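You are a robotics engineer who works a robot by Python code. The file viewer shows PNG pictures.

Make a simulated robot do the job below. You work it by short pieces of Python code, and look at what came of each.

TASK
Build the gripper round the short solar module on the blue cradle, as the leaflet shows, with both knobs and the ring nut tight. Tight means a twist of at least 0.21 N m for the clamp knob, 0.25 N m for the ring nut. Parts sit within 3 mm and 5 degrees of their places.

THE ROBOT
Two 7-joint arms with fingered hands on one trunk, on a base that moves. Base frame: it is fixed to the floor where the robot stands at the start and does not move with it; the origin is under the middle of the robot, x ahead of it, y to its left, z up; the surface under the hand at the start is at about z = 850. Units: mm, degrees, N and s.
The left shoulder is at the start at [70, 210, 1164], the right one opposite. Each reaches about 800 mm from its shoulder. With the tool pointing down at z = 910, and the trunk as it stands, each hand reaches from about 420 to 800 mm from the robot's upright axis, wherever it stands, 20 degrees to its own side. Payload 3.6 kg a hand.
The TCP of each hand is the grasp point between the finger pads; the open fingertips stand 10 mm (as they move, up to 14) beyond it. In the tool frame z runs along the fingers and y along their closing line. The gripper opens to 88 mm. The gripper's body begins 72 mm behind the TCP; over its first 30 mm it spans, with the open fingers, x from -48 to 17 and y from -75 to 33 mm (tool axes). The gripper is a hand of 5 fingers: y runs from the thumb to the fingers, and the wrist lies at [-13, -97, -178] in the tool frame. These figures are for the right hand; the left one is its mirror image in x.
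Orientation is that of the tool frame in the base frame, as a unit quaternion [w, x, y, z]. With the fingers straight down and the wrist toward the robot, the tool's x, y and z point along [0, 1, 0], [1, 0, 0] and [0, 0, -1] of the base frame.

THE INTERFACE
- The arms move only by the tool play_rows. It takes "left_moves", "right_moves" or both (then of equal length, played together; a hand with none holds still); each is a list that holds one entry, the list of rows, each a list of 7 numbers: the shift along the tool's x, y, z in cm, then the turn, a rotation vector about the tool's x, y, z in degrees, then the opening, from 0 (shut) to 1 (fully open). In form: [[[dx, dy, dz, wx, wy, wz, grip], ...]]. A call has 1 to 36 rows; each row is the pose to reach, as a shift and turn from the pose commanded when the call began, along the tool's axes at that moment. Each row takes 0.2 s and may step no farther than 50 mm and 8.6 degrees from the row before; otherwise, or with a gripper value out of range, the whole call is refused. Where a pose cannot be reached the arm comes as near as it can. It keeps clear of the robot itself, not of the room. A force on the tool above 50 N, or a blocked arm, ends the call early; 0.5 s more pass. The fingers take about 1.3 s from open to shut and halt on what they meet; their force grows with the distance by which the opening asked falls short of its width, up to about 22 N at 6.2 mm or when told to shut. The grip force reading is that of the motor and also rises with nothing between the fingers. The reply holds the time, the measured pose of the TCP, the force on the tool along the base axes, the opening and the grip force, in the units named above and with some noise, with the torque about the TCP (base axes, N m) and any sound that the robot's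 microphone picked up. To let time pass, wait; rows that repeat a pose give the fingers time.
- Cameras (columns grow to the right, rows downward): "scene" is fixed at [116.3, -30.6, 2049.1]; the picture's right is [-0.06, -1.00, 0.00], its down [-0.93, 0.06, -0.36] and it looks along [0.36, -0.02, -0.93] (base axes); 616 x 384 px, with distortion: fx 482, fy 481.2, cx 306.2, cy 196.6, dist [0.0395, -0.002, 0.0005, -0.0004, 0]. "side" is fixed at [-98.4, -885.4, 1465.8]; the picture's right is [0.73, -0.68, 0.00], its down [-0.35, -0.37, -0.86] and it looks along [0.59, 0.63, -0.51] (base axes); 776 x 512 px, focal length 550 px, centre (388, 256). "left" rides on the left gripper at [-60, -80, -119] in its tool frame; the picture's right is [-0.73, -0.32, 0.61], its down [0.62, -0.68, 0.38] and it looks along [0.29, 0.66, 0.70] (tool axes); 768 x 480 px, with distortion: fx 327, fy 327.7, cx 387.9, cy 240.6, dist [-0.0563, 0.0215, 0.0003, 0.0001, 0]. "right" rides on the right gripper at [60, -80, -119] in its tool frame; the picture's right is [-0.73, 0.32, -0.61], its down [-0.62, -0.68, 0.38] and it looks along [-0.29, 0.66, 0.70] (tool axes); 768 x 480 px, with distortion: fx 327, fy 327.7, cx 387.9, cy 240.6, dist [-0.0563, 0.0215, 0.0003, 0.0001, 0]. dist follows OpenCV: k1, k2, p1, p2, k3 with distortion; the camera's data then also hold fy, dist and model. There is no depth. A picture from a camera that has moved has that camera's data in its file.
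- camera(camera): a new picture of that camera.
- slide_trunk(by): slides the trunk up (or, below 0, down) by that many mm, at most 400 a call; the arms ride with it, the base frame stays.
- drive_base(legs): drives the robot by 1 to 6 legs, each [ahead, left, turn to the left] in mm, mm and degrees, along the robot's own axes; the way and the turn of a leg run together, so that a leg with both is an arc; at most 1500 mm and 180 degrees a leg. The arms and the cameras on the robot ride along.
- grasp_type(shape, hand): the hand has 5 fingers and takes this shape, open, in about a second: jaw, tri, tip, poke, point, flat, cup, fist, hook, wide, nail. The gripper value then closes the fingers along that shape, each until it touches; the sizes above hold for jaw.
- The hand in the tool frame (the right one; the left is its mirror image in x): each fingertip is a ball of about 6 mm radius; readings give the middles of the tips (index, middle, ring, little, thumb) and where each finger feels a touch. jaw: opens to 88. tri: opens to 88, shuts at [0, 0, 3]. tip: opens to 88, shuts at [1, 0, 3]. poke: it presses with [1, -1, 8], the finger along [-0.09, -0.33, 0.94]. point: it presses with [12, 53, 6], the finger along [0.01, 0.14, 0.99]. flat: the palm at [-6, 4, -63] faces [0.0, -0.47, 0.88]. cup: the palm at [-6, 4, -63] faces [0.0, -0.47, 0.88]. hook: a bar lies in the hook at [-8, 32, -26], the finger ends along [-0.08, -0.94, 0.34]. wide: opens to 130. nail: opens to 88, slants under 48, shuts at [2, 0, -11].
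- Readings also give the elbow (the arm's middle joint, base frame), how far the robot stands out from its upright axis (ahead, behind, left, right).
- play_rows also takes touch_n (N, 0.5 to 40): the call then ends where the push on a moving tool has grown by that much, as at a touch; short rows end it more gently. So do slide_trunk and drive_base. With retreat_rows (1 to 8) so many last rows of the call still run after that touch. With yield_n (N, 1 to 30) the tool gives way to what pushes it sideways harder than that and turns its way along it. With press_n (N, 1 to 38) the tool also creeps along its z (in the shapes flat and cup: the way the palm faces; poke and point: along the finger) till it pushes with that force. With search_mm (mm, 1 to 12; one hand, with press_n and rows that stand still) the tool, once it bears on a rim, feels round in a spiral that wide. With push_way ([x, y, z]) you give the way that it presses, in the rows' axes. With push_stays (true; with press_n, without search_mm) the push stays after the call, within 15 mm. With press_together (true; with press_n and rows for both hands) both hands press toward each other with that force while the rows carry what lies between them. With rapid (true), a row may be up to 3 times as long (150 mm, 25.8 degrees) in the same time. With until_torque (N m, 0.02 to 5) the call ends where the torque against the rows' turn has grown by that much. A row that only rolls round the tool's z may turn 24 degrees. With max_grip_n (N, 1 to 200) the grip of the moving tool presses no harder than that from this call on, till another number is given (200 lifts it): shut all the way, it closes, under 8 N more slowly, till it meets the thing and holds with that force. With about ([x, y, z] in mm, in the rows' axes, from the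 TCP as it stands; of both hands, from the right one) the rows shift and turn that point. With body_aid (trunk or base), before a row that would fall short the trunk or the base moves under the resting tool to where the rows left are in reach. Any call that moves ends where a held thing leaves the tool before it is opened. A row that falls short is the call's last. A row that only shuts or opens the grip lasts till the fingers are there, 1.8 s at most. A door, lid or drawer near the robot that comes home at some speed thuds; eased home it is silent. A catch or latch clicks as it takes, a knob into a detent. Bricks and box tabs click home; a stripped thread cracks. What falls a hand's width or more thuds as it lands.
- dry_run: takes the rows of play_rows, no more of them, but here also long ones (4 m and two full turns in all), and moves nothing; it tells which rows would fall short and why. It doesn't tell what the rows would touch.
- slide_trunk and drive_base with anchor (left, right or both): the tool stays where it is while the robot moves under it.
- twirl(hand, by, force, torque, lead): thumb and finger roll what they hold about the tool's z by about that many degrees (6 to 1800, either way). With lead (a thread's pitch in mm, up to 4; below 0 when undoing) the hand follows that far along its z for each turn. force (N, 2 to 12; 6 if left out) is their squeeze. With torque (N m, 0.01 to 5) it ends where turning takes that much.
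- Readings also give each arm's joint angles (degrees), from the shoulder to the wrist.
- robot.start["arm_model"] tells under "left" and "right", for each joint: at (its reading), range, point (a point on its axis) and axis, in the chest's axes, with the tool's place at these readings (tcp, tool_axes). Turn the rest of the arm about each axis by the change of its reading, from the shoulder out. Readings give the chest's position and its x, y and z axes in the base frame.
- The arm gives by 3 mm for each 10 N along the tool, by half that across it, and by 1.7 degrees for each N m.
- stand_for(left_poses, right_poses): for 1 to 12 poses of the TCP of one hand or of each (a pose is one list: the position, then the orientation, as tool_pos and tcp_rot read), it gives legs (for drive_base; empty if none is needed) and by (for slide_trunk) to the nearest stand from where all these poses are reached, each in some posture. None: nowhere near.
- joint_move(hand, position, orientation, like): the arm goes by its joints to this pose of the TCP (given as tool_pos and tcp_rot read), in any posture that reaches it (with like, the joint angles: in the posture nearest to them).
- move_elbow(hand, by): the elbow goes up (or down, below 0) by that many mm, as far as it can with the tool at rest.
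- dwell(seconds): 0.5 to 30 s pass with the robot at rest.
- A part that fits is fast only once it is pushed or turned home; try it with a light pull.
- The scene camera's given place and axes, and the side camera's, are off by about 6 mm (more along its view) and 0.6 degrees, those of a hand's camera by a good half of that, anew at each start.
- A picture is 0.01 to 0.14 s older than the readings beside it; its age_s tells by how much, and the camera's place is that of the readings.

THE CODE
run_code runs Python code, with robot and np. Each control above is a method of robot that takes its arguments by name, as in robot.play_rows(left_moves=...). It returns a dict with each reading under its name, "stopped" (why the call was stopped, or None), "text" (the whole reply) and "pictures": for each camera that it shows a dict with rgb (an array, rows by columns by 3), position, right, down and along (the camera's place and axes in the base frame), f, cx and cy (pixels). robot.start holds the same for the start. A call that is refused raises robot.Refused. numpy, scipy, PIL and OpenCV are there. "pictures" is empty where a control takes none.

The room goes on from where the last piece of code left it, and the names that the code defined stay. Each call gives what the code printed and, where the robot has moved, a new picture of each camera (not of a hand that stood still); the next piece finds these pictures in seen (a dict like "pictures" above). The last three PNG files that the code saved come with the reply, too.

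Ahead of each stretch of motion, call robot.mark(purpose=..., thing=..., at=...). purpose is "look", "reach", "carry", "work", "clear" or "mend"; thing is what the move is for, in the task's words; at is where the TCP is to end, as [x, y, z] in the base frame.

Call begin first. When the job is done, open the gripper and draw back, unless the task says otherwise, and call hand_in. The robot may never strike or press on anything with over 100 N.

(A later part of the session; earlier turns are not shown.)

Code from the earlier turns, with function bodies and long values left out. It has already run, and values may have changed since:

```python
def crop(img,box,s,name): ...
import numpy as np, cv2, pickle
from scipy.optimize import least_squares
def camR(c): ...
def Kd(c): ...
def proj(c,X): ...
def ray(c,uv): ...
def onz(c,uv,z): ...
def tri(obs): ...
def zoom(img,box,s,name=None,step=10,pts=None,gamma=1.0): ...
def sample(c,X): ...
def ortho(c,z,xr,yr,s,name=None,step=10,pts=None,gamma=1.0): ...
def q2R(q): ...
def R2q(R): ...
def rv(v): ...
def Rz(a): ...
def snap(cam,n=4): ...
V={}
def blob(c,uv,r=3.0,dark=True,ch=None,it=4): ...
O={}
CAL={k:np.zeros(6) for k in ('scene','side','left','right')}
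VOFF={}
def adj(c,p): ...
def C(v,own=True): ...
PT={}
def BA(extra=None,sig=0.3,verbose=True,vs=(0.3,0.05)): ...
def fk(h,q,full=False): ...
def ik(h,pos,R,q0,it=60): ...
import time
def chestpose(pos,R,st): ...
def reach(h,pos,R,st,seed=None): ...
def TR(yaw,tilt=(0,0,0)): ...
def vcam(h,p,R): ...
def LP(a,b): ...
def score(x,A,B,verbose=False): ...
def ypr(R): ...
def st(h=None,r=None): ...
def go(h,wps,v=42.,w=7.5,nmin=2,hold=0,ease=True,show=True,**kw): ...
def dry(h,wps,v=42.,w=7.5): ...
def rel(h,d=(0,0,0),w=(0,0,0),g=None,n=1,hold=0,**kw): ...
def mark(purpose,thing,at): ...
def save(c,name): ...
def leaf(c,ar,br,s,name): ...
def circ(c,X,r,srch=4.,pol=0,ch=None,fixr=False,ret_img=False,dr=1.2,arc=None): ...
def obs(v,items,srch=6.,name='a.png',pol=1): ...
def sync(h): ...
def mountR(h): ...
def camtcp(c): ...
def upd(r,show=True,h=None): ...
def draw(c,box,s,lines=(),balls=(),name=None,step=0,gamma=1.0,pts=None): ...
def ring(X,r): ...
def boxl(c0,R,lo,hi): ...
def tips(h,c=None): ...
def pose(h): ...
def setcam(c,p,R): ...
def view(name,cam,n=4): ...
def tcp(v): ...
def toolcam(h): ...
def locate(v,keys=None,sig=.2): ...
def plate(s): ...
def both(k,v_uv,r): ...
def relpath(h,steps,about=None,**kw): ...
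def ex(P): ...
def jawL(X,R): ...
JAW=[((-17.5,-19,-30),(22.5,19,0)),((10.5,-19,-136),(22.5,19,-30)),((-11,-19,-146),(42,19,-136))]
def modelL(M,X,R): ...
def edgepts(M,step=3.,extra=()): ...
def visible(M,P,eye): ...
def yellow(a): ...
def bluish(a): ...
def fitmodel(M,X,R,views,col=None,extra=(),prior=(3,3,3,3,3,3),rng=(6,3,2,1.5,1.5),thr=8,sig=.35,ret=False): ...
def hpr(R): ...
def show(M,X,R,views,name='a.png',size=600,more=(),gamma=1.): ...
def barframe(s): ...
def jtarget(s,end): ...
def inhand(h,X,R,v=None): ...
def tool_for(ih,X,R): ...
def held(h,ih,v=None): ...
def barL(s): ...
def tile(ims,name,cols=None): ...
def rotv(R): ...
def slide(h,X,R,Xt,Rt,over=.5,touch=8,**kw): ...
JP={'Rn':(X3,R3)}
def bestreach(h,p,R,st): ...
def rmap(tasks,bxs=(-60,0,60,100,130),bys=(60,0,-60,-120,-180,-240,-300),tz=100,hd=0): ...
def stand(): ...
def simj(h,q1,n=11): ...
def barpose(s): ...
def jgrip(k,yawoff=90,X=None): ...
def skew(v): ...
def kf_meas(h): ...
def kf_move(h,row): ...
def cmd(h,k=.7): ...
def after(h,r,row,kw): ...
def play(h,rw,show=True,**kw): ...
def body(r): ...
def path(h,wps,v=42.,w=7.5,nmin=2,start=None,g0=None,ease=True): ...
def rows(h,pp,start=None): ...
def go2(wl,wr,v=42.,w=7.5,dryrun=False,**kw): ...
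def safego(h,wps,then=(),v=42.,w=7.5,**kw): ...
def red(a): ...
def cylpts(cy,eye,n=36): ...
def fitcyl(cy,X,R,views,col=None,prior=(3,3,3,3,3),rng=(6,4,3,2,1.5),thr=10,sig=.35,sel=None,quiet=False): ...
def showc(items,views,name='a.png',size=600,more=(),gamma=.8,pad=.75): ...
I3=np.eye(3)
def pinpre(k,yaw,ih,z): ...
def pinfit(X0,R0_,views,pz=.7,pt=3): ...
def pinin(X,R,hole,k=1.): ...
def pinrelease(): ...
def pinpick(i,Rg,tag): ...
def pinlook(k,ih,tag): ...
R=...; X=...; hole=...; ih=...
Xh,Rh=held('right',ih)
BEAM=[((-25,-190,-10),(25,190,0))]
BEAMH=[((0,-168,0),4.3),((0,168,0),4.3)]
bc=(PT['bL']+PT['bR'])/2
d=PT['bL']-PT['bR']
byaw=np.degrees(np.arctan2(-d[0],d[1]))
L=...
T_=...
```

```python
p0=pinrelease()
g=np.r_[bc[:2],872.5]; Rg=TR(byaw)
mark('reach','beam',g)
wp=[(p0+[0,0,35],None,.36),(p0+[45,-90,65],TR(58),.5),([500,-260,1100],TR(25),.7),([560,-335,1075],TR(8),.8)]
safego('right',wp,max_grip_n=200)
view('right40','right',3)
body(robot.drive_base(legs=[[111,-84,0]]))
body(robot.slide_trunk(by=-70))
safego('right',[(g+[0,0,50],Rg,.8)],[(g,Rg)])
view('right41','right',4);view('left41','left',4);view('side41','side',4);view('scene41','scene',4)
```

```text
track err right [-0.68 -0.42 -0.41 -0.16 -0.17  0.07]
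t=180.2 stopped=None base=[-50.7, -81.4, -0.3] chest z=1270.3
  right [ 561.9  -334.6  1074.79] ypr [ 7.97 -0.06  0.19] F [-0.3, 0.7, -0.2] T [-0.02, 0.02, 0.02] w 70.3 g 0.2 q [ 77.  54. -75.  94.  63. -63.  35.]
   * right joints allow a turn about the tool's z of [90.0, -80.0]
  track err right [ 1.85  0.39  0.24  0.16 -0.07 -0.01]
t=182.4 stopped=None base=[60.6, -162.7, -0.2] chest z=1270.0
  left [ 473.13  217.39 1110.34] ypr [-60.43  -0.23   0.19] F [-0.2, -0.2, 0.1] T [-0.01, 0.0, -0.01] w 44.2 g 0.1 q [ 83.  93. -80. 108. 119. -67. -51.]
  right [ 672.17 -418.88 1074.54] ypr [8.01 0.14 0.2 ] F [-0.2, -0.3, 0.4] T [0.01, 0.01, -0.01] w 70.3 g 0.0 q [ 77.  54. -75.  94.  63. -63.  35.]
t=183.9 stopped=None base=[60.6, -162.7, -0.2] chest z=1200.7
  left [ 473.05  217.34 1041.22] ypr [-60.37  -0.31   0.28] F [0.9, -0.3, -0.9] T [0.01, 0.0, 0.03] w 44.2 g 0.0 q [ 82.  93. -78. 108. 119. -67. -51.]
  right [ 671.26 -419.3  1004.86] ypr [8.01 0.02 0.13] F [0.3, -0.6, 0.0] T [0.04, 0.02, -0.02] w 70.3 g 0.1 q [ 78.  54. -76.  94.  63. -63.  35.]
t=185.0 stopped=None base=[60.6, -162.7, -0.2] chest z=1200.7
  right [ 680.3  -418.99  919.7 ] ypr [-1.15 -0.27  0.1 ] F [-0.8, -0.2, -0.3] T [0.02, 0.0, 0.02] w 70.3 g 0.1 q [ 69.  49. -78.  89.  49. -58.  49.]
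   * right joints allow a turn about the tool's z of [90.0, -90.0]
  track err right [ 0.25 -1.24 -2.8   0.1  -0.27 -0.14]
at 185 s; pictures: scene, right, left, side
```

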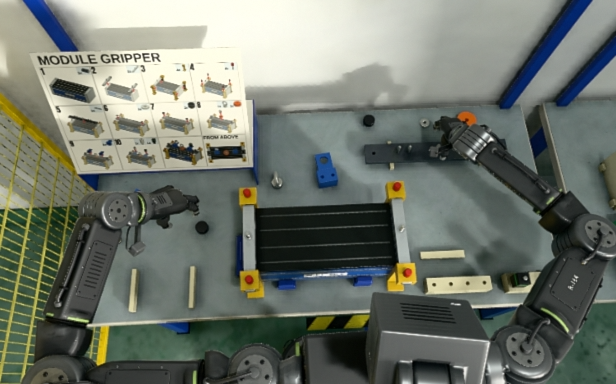

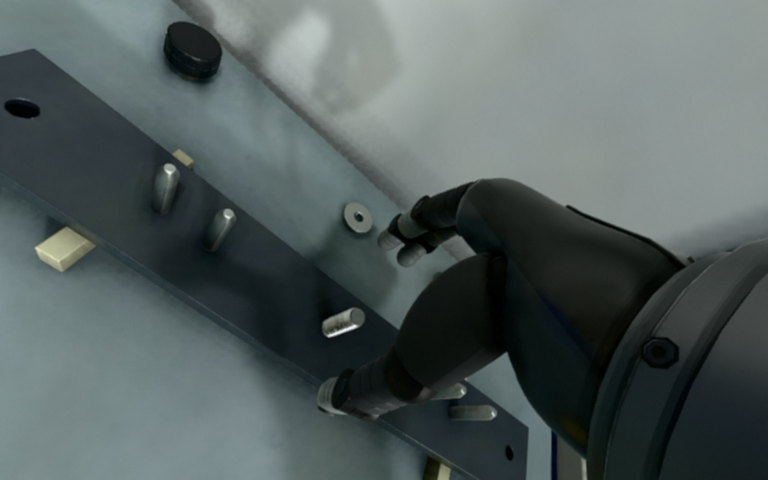

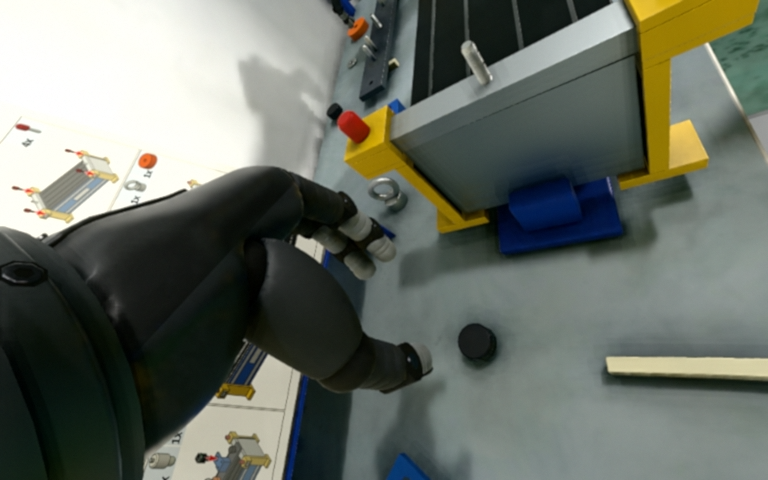

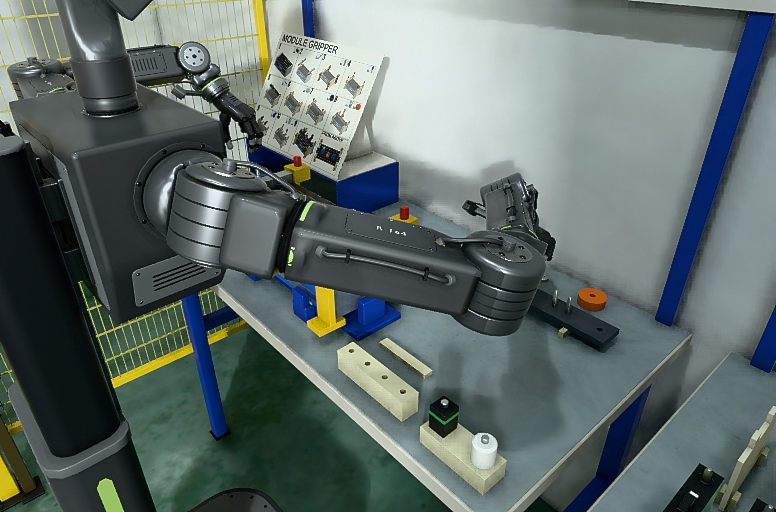

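```python
ims=[]
ims+=obs('right41',dict(bL=4.5,bR=4.5,wR=4.2),srch=4,name=None)
ims+=obs('right20',dict(k2a=4.2,k2b=4.2,wL=4.2),srch=4,name=None)
ims+=obs('right37',dict(k2a=4.2,k2b=4.2,wL=4.2),srch=4,name=None)
ims+=obs('right34',dict(k1a=4.2,k1b=4.2,wR=4.2),srch=4,name=None)
ims+=obs('right17',dict(orange=5.5,wR=4.2),srch=4,name=None)
ims+=obs('right11',dict(k1a=4.2,k1b=4.2),srch=4,name=None)
ims+=obs('left14',dict(k2a=4.2,k2b=4.2),srch=4,name=None)
ims+=obs('right12',dict(J4=4.6),srch=4,name=None)
ims+=obs('right22',dict(J1=4.6),srch=4,name=None)
ims+=obs('right17',dict(J2=4.6),srch=4,name=None)
tile(ims,'a.png',7)
```

```text
right41 bL [ 681.57 -252.31  874.56] d [-1.42 -2.32  0.  ] r 4.75 rms 0.14
right41 bR [ 675.28 -588.74  874.57] d [-1.82 -3.23  0.  ] r 4.61 rms 0.23
right41 wR [ 779.47 -409.64  852.58] d [-0.65 -2.26  0.  ] r 4.11 rms 0.37
right20 k2a [597.51 363.69 889.48] d [1.3  0.99 0.  ] r 4.28 rms 0.20
right20 k2b [573.12 377.75 889.48] d [1.62 1.24 0.  ] r 4.10 rms 0.12
right20 wL [492.92 429.24 852.69] d [1.   2.76 0.  ] r 3.44 rms 0.21
right37 k2a [596.19 361.9  889.48] d [-0.02 -0.8   0.  ] r 4.37 rms 0.14
right37 k2b [571.71 375.58 889.48] d [ 0.22 -0.93  0.  ] r 4.05 rms 0.17
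right37 wL [492.6  426.24 852.69] d [ 0.68 -0.24  0.  ] r 3.84 rms 0.23
right34 k1a [ 615.96 -107.32  889.47] d [-0.31 -0.99  0.  ] r 4.27 rms 0.17
right34 k1b [ 619.54 -135.25  889.48] d [-0.28 -1.09  0.  ] r 4.18 rms 0.11
right34 wR [ 779.84 -409.01  852.58] d [-0.27 -1.63  0.  ] r 3.31 rms 0.31
right17 orange [ 771.79 -523.45  866.7 ] d [-0.44 -3.6   0.  ] r 5.00 rms 0.13
right17 wR [ 778.88 -410.66  852.58] d [-1.24 -3.28  0.  ] r 3.78 rms 0.15
right11 k1a [ 615.43 -107.23  889.47] d [-0.84 -0.9   0.  ] r 4.04 rms 0.29
right11 k1b [ 619.37 -134.86  889.48] d [-0.46 -0.7   0.  ] r 4.14 rms 0.14
left14 k2a [595.59 362.29 889.48] d [-0.61 -0.4   0.  ] r 4.49 rms 0.13
left14 k2b [571.28 376.12 889.48] d [-0.22 -0.39  0.  ] r 4.49 rms 0.18
right12 J4 [ 511.91 -600.35  995.52] d [0.83 0.46 0.  ] r 4.66 rms 0.07
right22 J1 [743.93   8.46 995.55] d [ 0.42 -1.51  0.  ] r 4.64 rms 0.15
right17 J2 [ 776.46 -152.79  995.58] d [-0.78 -2.42  0.  ] r 4.74 rms 0.08
at 185 s; pictures: a.png
```

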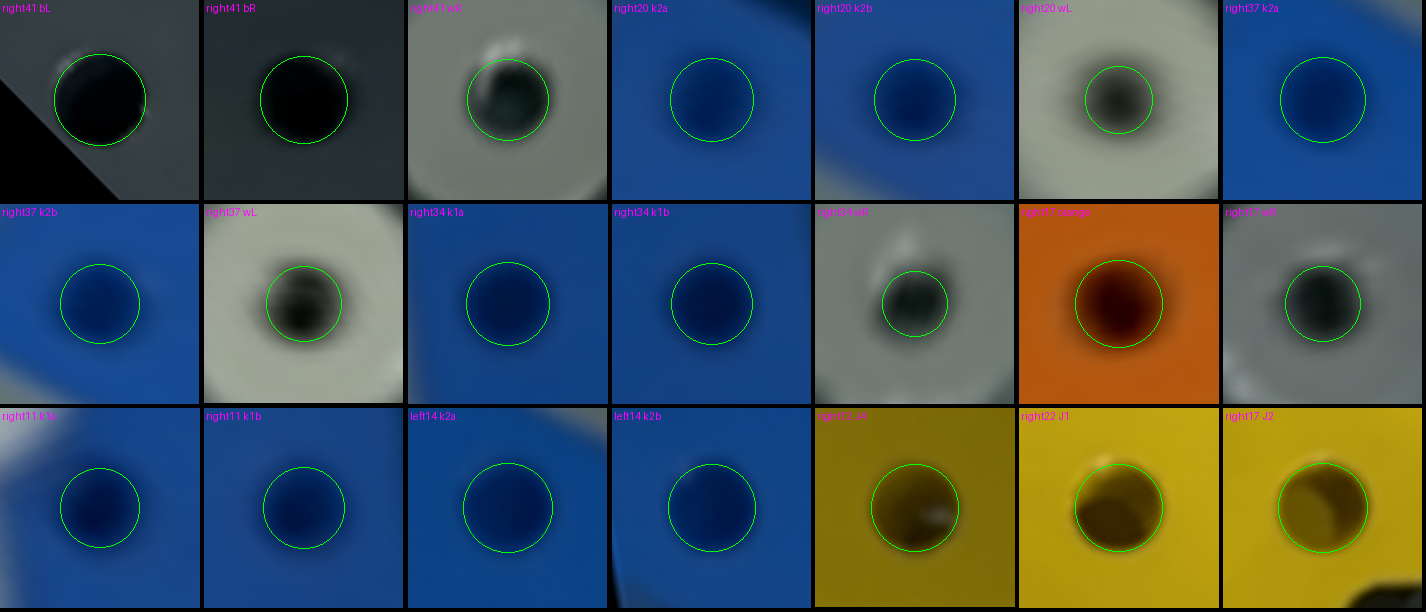

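```python
for k,vs,fx in(('Rn',['right10','right30'],('side11','scene11')),('Rf',['right34'],('side27','scene27')),('Lf',['right37','left27'],('scene27',)),('Ln',['right39','left27'],('side27','scene27'))):
    X0=np.r_[JP[k][0][:2],1022.4]
    for v in vs: O[v]['H'+k]=circ(C(v),X0,4.6,3,1)[3]
    for v in fx: O[V[v]['cam']+'0']['H'+k]=blob(V[v],proj(C(v),X0)[0],3)
for v in('left0','left2','left3','left4','right0','right2'): V[v]['vs']=(.9,.1)
def ex2(P): return ex(P)+[(P['H'+k][2]-P['BRf'][2]-7)/.4 for k in('Rn','Rf','Lf','Ln')]
t0=time.time(); old=dict(PT); BA(ex2,verbose=2); print(time.time()-t0)
for k in('bL','bR','wR','wL','orange','k1a','k1b','k2a','k2b','mRF','mLN','BRf','BLn','HRn','HRf','HLn','HLf'): print(k,PT[k],PT[k]-old.get(k,PT[k]))
```

```text
scene [-1.09  0.49 11.69 -0.21  0.22  0.08] +- [1.58 1.84 1.27 0.09 0.07 0.05]
side [ 2.55 -0.56  1.45 -0.03 -0.17 -0.06] +- [1.1  1.41 1.2  0.06 0.06 0.05]
left [ 1.35  0.88  2.42 -0.03  0.63  0.04] +- [0.79 0.7  0.85 0.09 0.1  0.07]
right [ 1.57 -2.22  0.   -0.22  0.28 -0.26] +- [0.74 0.55 0.84 0.06 0.07 0.06]
scene0 rms 0.16  {}
side0 rms 0.27  {'mLF': [np.float64(0.2), np.float64(1.0)], 'BLf': [np.float64(0.3), np.float64(1.3)]}
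left0 rms 0.07 [ 0.56  1.31 -0.18 -0.08  0.1   0.11] {}
right0 rms 0.10 [ 0.58  0.82  0.17 -0.06  0.05 -0.03] {}
left2 rms 0.02 [ 0.21 -0.07 -0.18  0.    0.03 -0.01] {}
right2 rms 0.09 [ 0.37 -0.05 -0.54 -0.02  0.06 -0.02] {}
left3 rms 0.02 [-0.26 -0.3   0.88  0.02 -0.02 -0.01] {}
left4 rms 0.02 [-0.83 -0.46 -0.21  0.   -0.03 -0.01] {}
left6 rms 0.04 [ 0.1  -0.4  -0.64  0.02 -0.    0.01] {}
left8 rms 0.02 [ 0.35  0.32  0.05 -0.01  0.02 -0.  ] {}
left10 rms 0.04 [ 0.1   0.45  0.7  -0.01  0.   -0.01] {}
right3 rms 0.06 [ 0.27  0.26 -0.47 -0.05 -0.    0.03] {}
left12 rms 0.08 [-0.24 -0.22 -0.15  0.   -0.01 -0.07] {}
right10 rms 0.01 [-0.03 -0.06  0.    0.   -0.    0.  ] {}
right11 rms 0.14 [ 0.31  0.21 -0.13  0.02  0.06 -0.01] {}
left14 rms 0.04 [-0.23  0.08 -0.01 -0.01 -0.02  0.01] {}
right12 rms 0.03 [-0.23 -0.28  0.01  0.01 -0.01  0.01] {}
right17 rms 0.09 [-0.35 -0.12  0.05  0.   -0.02  0.02] {}
right20 rms 0.08 [-0.39 -0.01  0.08 -0.01 -0.04 -0.02] {}
right22 rms 0.02 [-0.05  0.29 -0.08 -0.01 -0.   -0.  ] {}
left27 rms 0.09 [ 0.25 -0.43  0.    0.04  0.02  0.02] {}
right30 rms 0.04 [-0.13  0.5  -0.16 -0.02 -0.01 -0.  ] {}
right34 rms 0.10 [ 0.28 -0.2   0.68  0.04  0.01 -0.03] {}
right37 rms 0.08 [ 0.32 -0.11  0.11 -0.    0.02  0.  ] {}
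right39 rms 0.03 [-0.03 -0.39  0.1   0.02 -0.    0.  ] {}
right41 rms 0.13 [-0.39 -0.79  0.03  0.04 -0.06  0.01] {}
13.651302814483643
bL [ 681.88 -250.5   874.85] [-1.11 -0.51  0.29]
bR [ 675.3  -585.57  874.9 ] [-1.8  -0.06  0.34]
wR [ 778.28 -407.35  853.66] [-1.83  0.02  1.07]
wL [492.11 425.55 853.6 ] [ 0.19 -0.93  0.91]
orange [ 770.94 -520.15  866.91] [-1.29 -0.31  0.2 ]
k1a [ 615.69 -106.73  889.37] [-0.59 -0.4  -0.1 ]
k1b [ 619.28 -134.56  889.38] [-0.55 -0.4  -0.1 ]
k2a [596.06 362.09 889.4 ] [-0.15 -0.61 -0.08]
k2b [571.65 375.95 889.37] [ 0.16 -0.56 -0.11]
mRF [ 475.85 -261.67  999.6 ] [-0.7   0.04  0.23]
mLN [372.74  75.4  999.56] [-0.17 -0.09  0.23]
BRf [ 519.87 -262.84 1015.46] [-0.71  0.18  0.17]
BLn [ 329.27   76.45 1015.37] [-0.27 -0.11  0.2 ]
HRn [ 323.43 -259.62 1022.5 ] [0. 0. 0.]
HRf [ 518.57 -264.05 1022.51] [0. 0. 0.]
HLn [ 328.84   74.6  1022.47] [0. 0. 0.]
HLf [ 525.19   73.57 1022.32] [0. 0. 0.]
at 185 s; pictures: none, as the robot has not moved
```

```python
STUD=[(4,-30,0)]
SL=(PT['HLn']+PT['HLf'])/2+[0,0,23]; SR=(PT['HRn']+PT['HRf'])/2+[0,0,23]
a,_=fitcyl(STUD,SL,I3,['right37','left41','left27'],None,prior=(1.5,1.5,1.5,.05,.05),rng=(3,2,1.5))
b,_=fitcyl(STUD,SR,I3,['right34','side27','right32'],None,prior=(1.5,1.5,1.5,.05,.05),rng=(3,2,1.5))
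print(SL,a,SR,b,np.linalg.norm(SL-SR))
ims=showc([(STUD,a,I3)],['right37','left41'],None,size=450)+showc([(STUD,b,I3)],['right34','right27'],None,size=450); tile(ims,'a.png')
bc=(PT['bL']+PT['bR'])/2; d=PT['bL']-PT['bR']; byaw=np.degrees(np.arctan2(-d[0],d[1]))
X,R=fitmodel(BEAM,bc,Rz(byaw),['right41'],None,BEAMH,prior=(2,2,.4,.1,.1,.3),thr=6); print(bc,byaw,tcp('right41')[0])
g=np.r_[X[:2],872.5]+(pose('right')[0]-tcp('right41')[0])*.5; Rg=TR(hpr(R)[0])
mark('reach','beam',g)
go('right',[(g+[0,0,20],Rg,.76),(g,Rg,.74)],v=20)
view('right42','right',3)
X,R=fitmodel(BEAM,X,R,['right42'],None,BEAMH,prior=(2,2,1.5,.1,.1,.3),thr=6); print(inhand('right',X,R,'right42')[0])
```

```text
cyl [ 427.4    74.4  1044.02] tilt [ 0. -0.] sd [0.04 0.07 0.12 0.05 0.05] [(87, 0.37), (83, 0.57), (91, 0.41)]
cyl [ 420.96 -261.62 1045.13] tilt [0.   0.01] sd [0.07 0.09 0.13 0.05 0.05] [(47, 0.57), (71, 0.46), (31, 0.47)]
[ 427.02   74.09 1045.39] [ 427.4    74.4  1044.02] [ 421.   -261.83 1045.51] [ 420.96 -261.62 1045.13] 335.9738055137012
fit [ 678.94 -418.49  874.5 ] rot [-1.2   0.05 -0.01] sd [0.15 0.27 0.16 0.09 0.1  0.06] [(61, 0.32)]
[ 678.59 -418.04  874.88] -1.1259296918283763 [ 680.77 -418.05  919.67]
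t=186.3 stopped=None base=[60.6, -162.7, -0.2] chest z=1200.7
  right [ 678.21 -418.55  872.49] ypr [-1.13  0.42  0.05] F [-0.7, -0.4, -0.1] T [-0.03, 0.01, -0.01] w 67.8 g 0.0 q [ 64.  48. -79.  86.  46. -54.  50.]
   * right joints allow a turn about the tool's z of [100.0, -90.0]
  track err right [-0.45  0.23 -0.43  0.08  0.37  0.05]
fit [ 678.81 -419.    874.32] rot [-1.17  0.05 -0.01] sd [0.17 0.35 0.17 0.1  0.1  0.08] [(31, 0.19)]
[-0.44  0.6  -1.83]
at 186 s; pictures: scene, right, side, a.png
```

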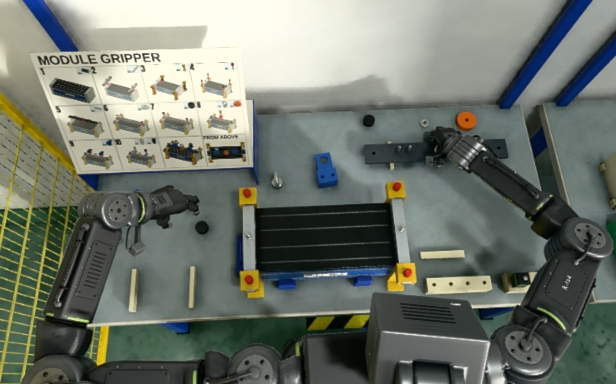

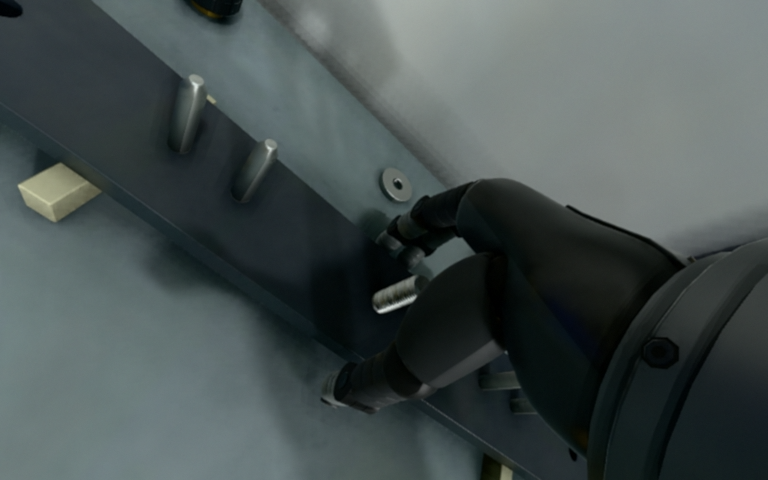

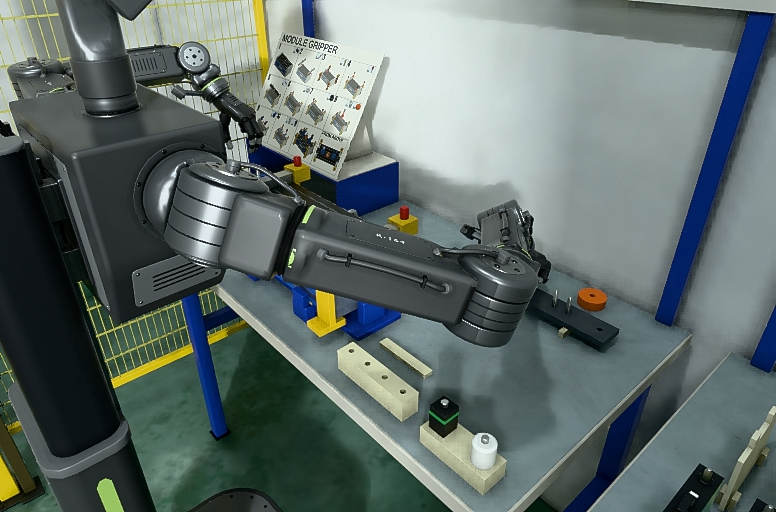

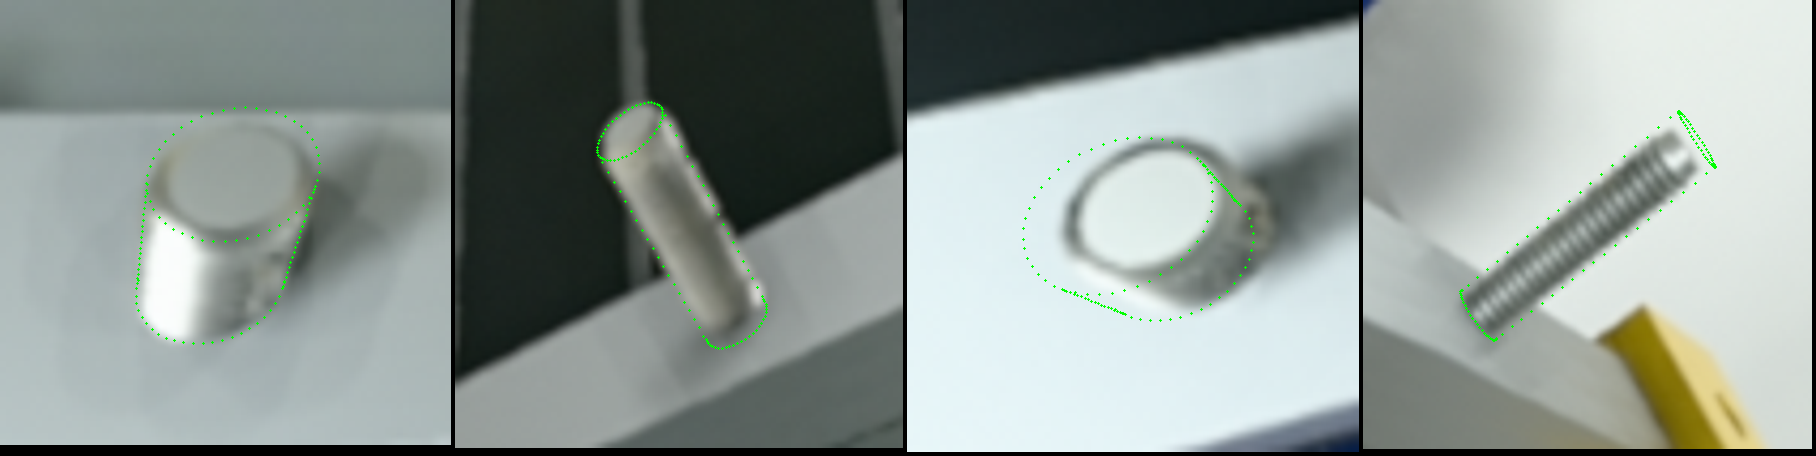

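```python
for v,S in(('right34',SR),('right35',SR),('right37',SL)):
    print(v,circ(C(v),np.r_[S[:2],1044.5],3.1,2.5,0,dr=.5)[:3])
rel('right',g=0.0,max_grip_n=200)
view('right43','right',3)
X,R=fitmodel(BEAM,X,R,['right43'],None,BEAMH,prior=(2,2,1.5,.3,.3,1),thr=6); ih=inhand('right',X,R,'right43'); print(ih[0])
p0,Rc=pose('right')
Xt=np.r_[(SL+SR)[:2]/2,1062.5]; d=SL-SR; syaw=np.degrees(np.arctan2(-d[0],d[1])); pre,Rp=tool_for(ih,Xt,Rz(syaw)); print(Xt,syaw,pre,ypr(Rp))
mark('carry','beam',pre-[0,0,37])
wp=[(p0+[0,0,45],None),(p0+[-25,20,170],None),([560,-270,1095],Rp),(pre+[10,-15,22],Rp),(pre,Rp)]
safego('right',wp,[(pre-[0,0,37],Rp)],v=30,hold=1)
view('right44','right',5);view('left44','left',5);view('side44','side',5);view('scene44','scene',5)
```

```text
right34 (array([ 421.99, -261.58, 1044.5 ]), np.float64(3.131443441308545), np.float64(0.0572496836526549))
right35 (array([ 421.88, -261.89, 1044.5 ]), np.float64(3.1023273391951136), np.float64(0.14258265138427983))
right37 (array([ 427.76,   73.31, 1044.5 ]), np.float64(3.40303090563519), np.float64(0.21189224775399154))
t=188.4 stopped=None base=[60.6, -162.7, -0.2] chest z=1200.7
  right [ 678.43 -418.57  871.99] ypr [-1.03  0.42  0.05] F [0.9, 0.7, 0.8] T [0.0, -0.05, 0.05] w 43.8 g 22.1 q [ 64.  48. -79.  86.  46. -54.  50.]
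   * right_mean force [0.51, 0.13, 0.04]
   * right_touch [[6.7, 27.7, 2.9], [-8.6, 27.8, 3.4], None, None, [-0.4, -26.7, 3.1]]
   * right joints allow a turn about the tool's z of [100.0, -90.0]
  track err right [ 0.05  0.1  -0.77  0.04  0.24  0.14]
fit [ 679.61 -418.03  874.91] rot [-1.46  0.04 -0.  ] sd [0.31 0.86 0.29 0.23 0.29 0.19] [(40, 0.55)]
[ 0.56  1.15 -2.93]
[ 424.01  -93.87 1062.5 ] -1.027114294692729 [ 422.83  -94.42 1059.58] [-0.59  0.42  0.01]
t=193.3 stopped=None base=[60.6, -162.7, -0.2] chest z=1200.0
  right [ 423.1   -94.91 1060.41] ypr [-0.66  0.24 -0.03] F [1.0, 0.4, -8.1] T [0.02, 0.01, -0.03] w 42.1 g 21.7 q [ 135.   -1. -112.  124.   84.  -67.  125.]
   * right_touch [[9.4, 27.3, 4.8], [-7.3, 27.6, 3.4], None, None, [0.9, -26.7, 3.7]]
   * right joints allow a turn about the tool's z of [40.0, -70.0]
  track err right [ 0.29 -0.62  3.37 -0.04 -0.13 -0.04]
at 193 s; pictures: scene, right, side
```

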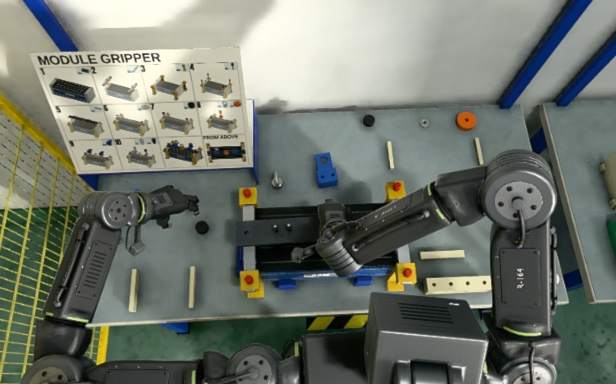

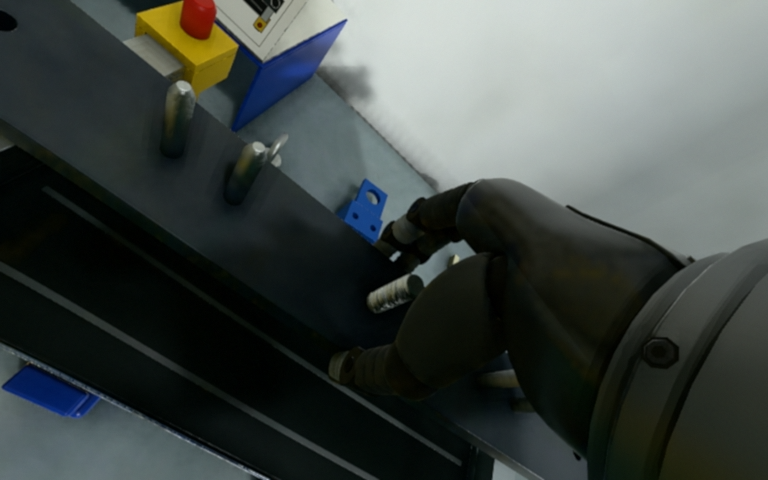

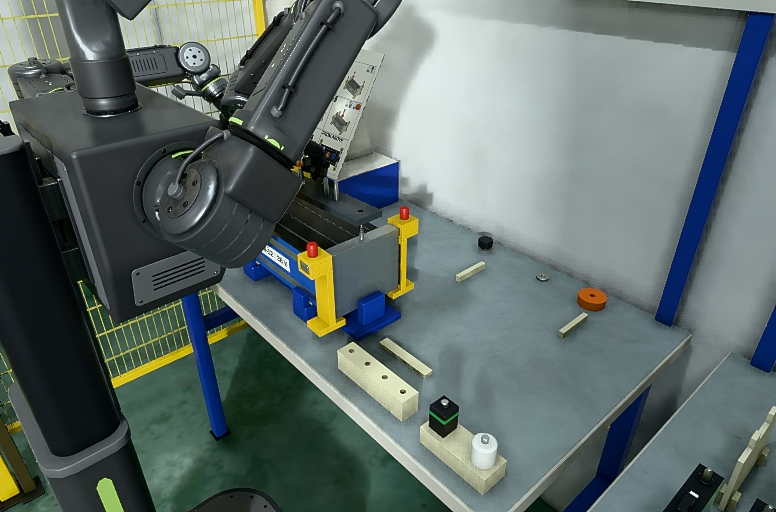

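```python
Xh,Rh=held('right',ih,'right44')
L=modelL(BEAM,Xh,Rh)+[ring(Xh+Rh@[0,y,0],4.7) for y in(-168,168)]+[ring(S-[0,0,1],4) for S in(SL,SR)]
tile([draw(C('left44'),(380,0,560,150),5,L,gamma=.6,step=20),draw(C('side44'),(310,175,400,250),10,L,gamma=.7,step=10),draw(C('scene44'),(225,205,290,260),13,L,gamma=.6,step=10),draw(C('right44'),(460,380,640,480),5,L,gamma=.5,step=20)],'a.png',2)
```

```text
at 193 s; pictures: a.png
```

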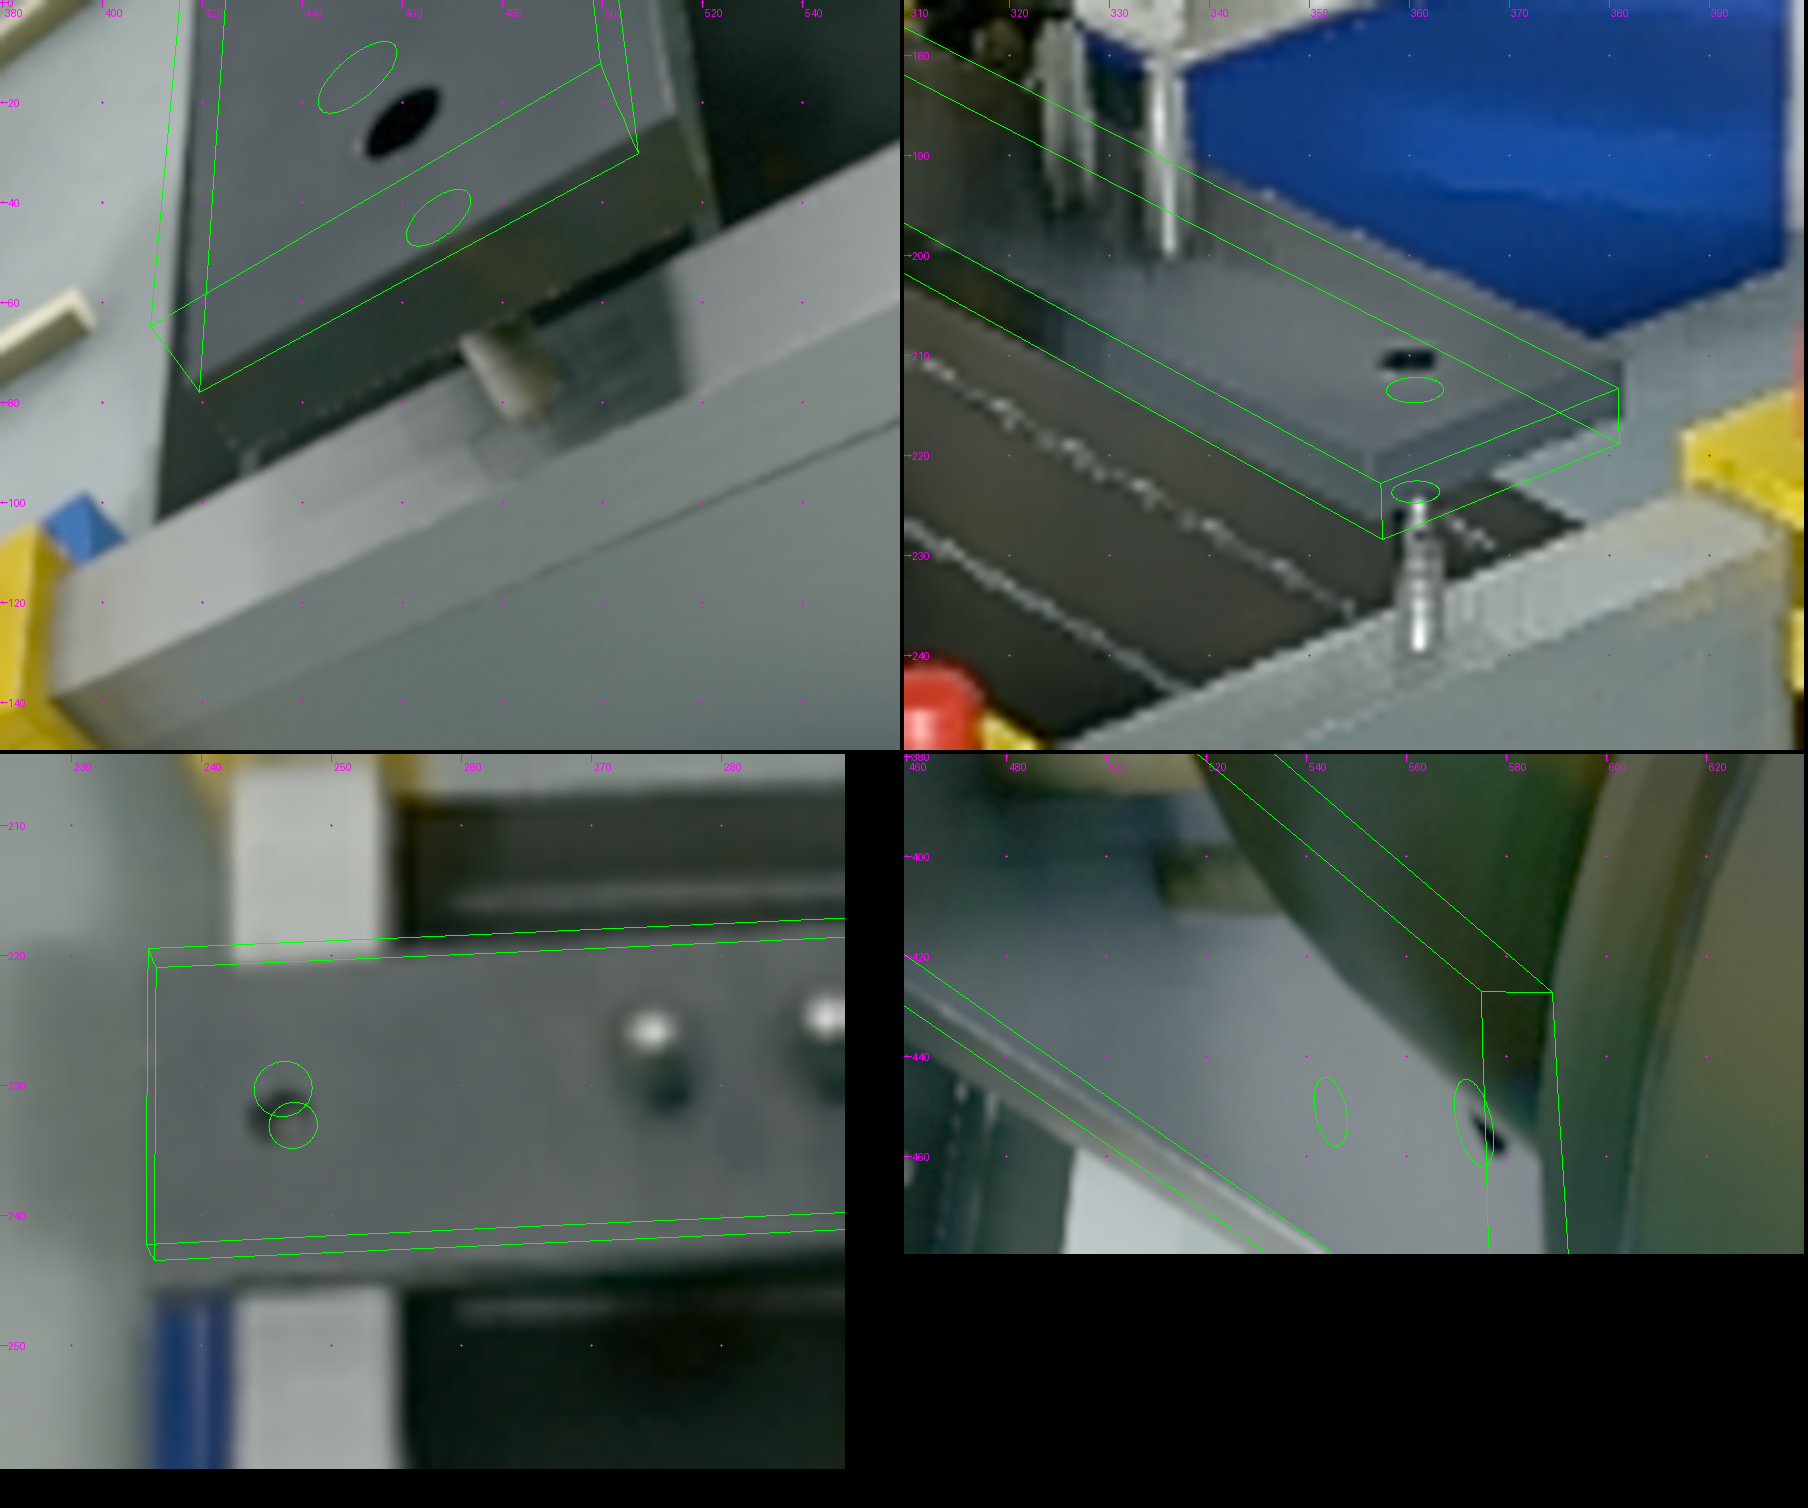

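```python
def shift(a,b,box):
    x0,y0,x1,y1=box; g=lambda v:cv2.GaussianBlur(np.asarray(V[v]['rgb'],np.float32)[y0:y1,x0:x1].mean(2),(0,0),1)
    W=np.eye(2,3,dtype=np.float32); cc,W=cv2.findTransformECC(g(a),g(b),W,cv2.MOTION_TRANSLATION); return W[:,2],cc
print(shift('left41','left44',(330,100,470,240)),shift('left41','left44',(600,0,760,200)),shift('left41','left44',(440,300,700,400)))
SL=np.array([427.4,73.9,1044.5]); SR=np.array([421.5,-261.8,1044.5])
def relocate(v,fits,sig=.35):
    "shift the view so that fitted points (seen) match their known places"
    O_=[(proj(C(v),a)[0],b) for a,b in fits]; s=V[v].get('vs',(.7,.08)); S=np.array([s[0]*1.5]*3+[s[1]*1.5]*3)
    f=lambda p:np.r_[np.concatenate([proj(adj(V[v],CAL[V[v]['cam']]+p),b)[0]-uv for uv,b in O_])/sig,p/S]
    o=least_squares(f,np.zeros(6)); VOFF[v]=o.x; print(v,'off',o.x,'res',o.fun[:-6]*sig)
for k in JP: JP[k]=(PT['H'+k].copy(),JP[k][1])
a=fitmodel(JAW,*JP['Lf'],['left41'],yellow,[],prior=(1.5,1.5,1.5,.2,.2,.5),rng=(4,3,2,1.5))
b=circ(C('left41'),SL,3.1,2.5,0,dr=.5,ret_img=True); print(b[:3])
c=fitcyl([(3.9,-29,-.8)],SL,I3,['left41'],None,prior=(1.5,1.5,.2,.05,.05),rng=(3,2,1.5))
X0=Xh.copy(); R0_=rv([-2,0,0])@Rh
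Xb,Rb=fitmodel(BEAM,X0+[0,.5,-1],R0_,['left44','side44','scene44','right44'],None,[((0,-168,0),4.7),((0,168,0),4.7)],prior=(3,3,3,2,2,2),thr=6,rng=(8,5,3,2,1.5))
print('L hole',Xb+Rb@[0,168,-10],SL,'R hole',Xb+Rb@[0,-168,-10],SR)
L=modelL(BEAM,Xb,Rb)+[ring(Xb+Rb@[0,y,0],4.7) for y in(-168,168)]+[ring(S,3.1) for S in(SL,SR)]+[ring(S-[0,0,29],4) for S in(SL,SR)]
tile([draw(C('left44'),(380,0,560,150),5,L,gamma=.6,step=20),draw(C('side44'),(310,175,400,250),10,L,gamma=.7,step=10),draw(C('left41'),(380,0,560,150),5,L[-4:],gamma=.6,step=20),draw(C('right44'),(0,0,260,210),3.5,L,gamma=.5,step=20)],'a.png',2)
```

```text
(array([-0.25, -0.66], dtype=float32), 0.9486778988084993) (array([ 0.33, -0.91], dtype=float32), 0.9889539029228606) (array([ 0.13, -0.55], dtype=float32), 0.9957389474209107)
fit [ 525.55   73.16 1021.94] rot [179.69   0.22   0.17] sd [0.41 0.48 0.41 0.12 0.13 0.32] [(170, 0.27)]
(array([ 427.27,   74.25, 1044.5 ]), np.float64(3.2430466863125997), np.float64(0.17641905906716443))
cyl [ 427.17   74.1  1044.52] tilt [-0.  0.] sd [0.11 0.35 0.19 0.05 0.05] [(83, 0.4)]
fit [ 423.46  -92.34 1061.85] rot [-0.55 -1.64 -0.78] sd [0.14 0.26 0.14 0.04 0.4  0.05] [(38, 0.37), (113, 0.45), (120, 0.52), (29, 0.46)]
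L hole [ 425.25   75.3  1047.06] [ 427.4   73.9 1044.5] R hole [ 421.95 -260.55 1056.65] [ 421.5 -261.8 1044.5]
at 193 s; pictures: a.png
```

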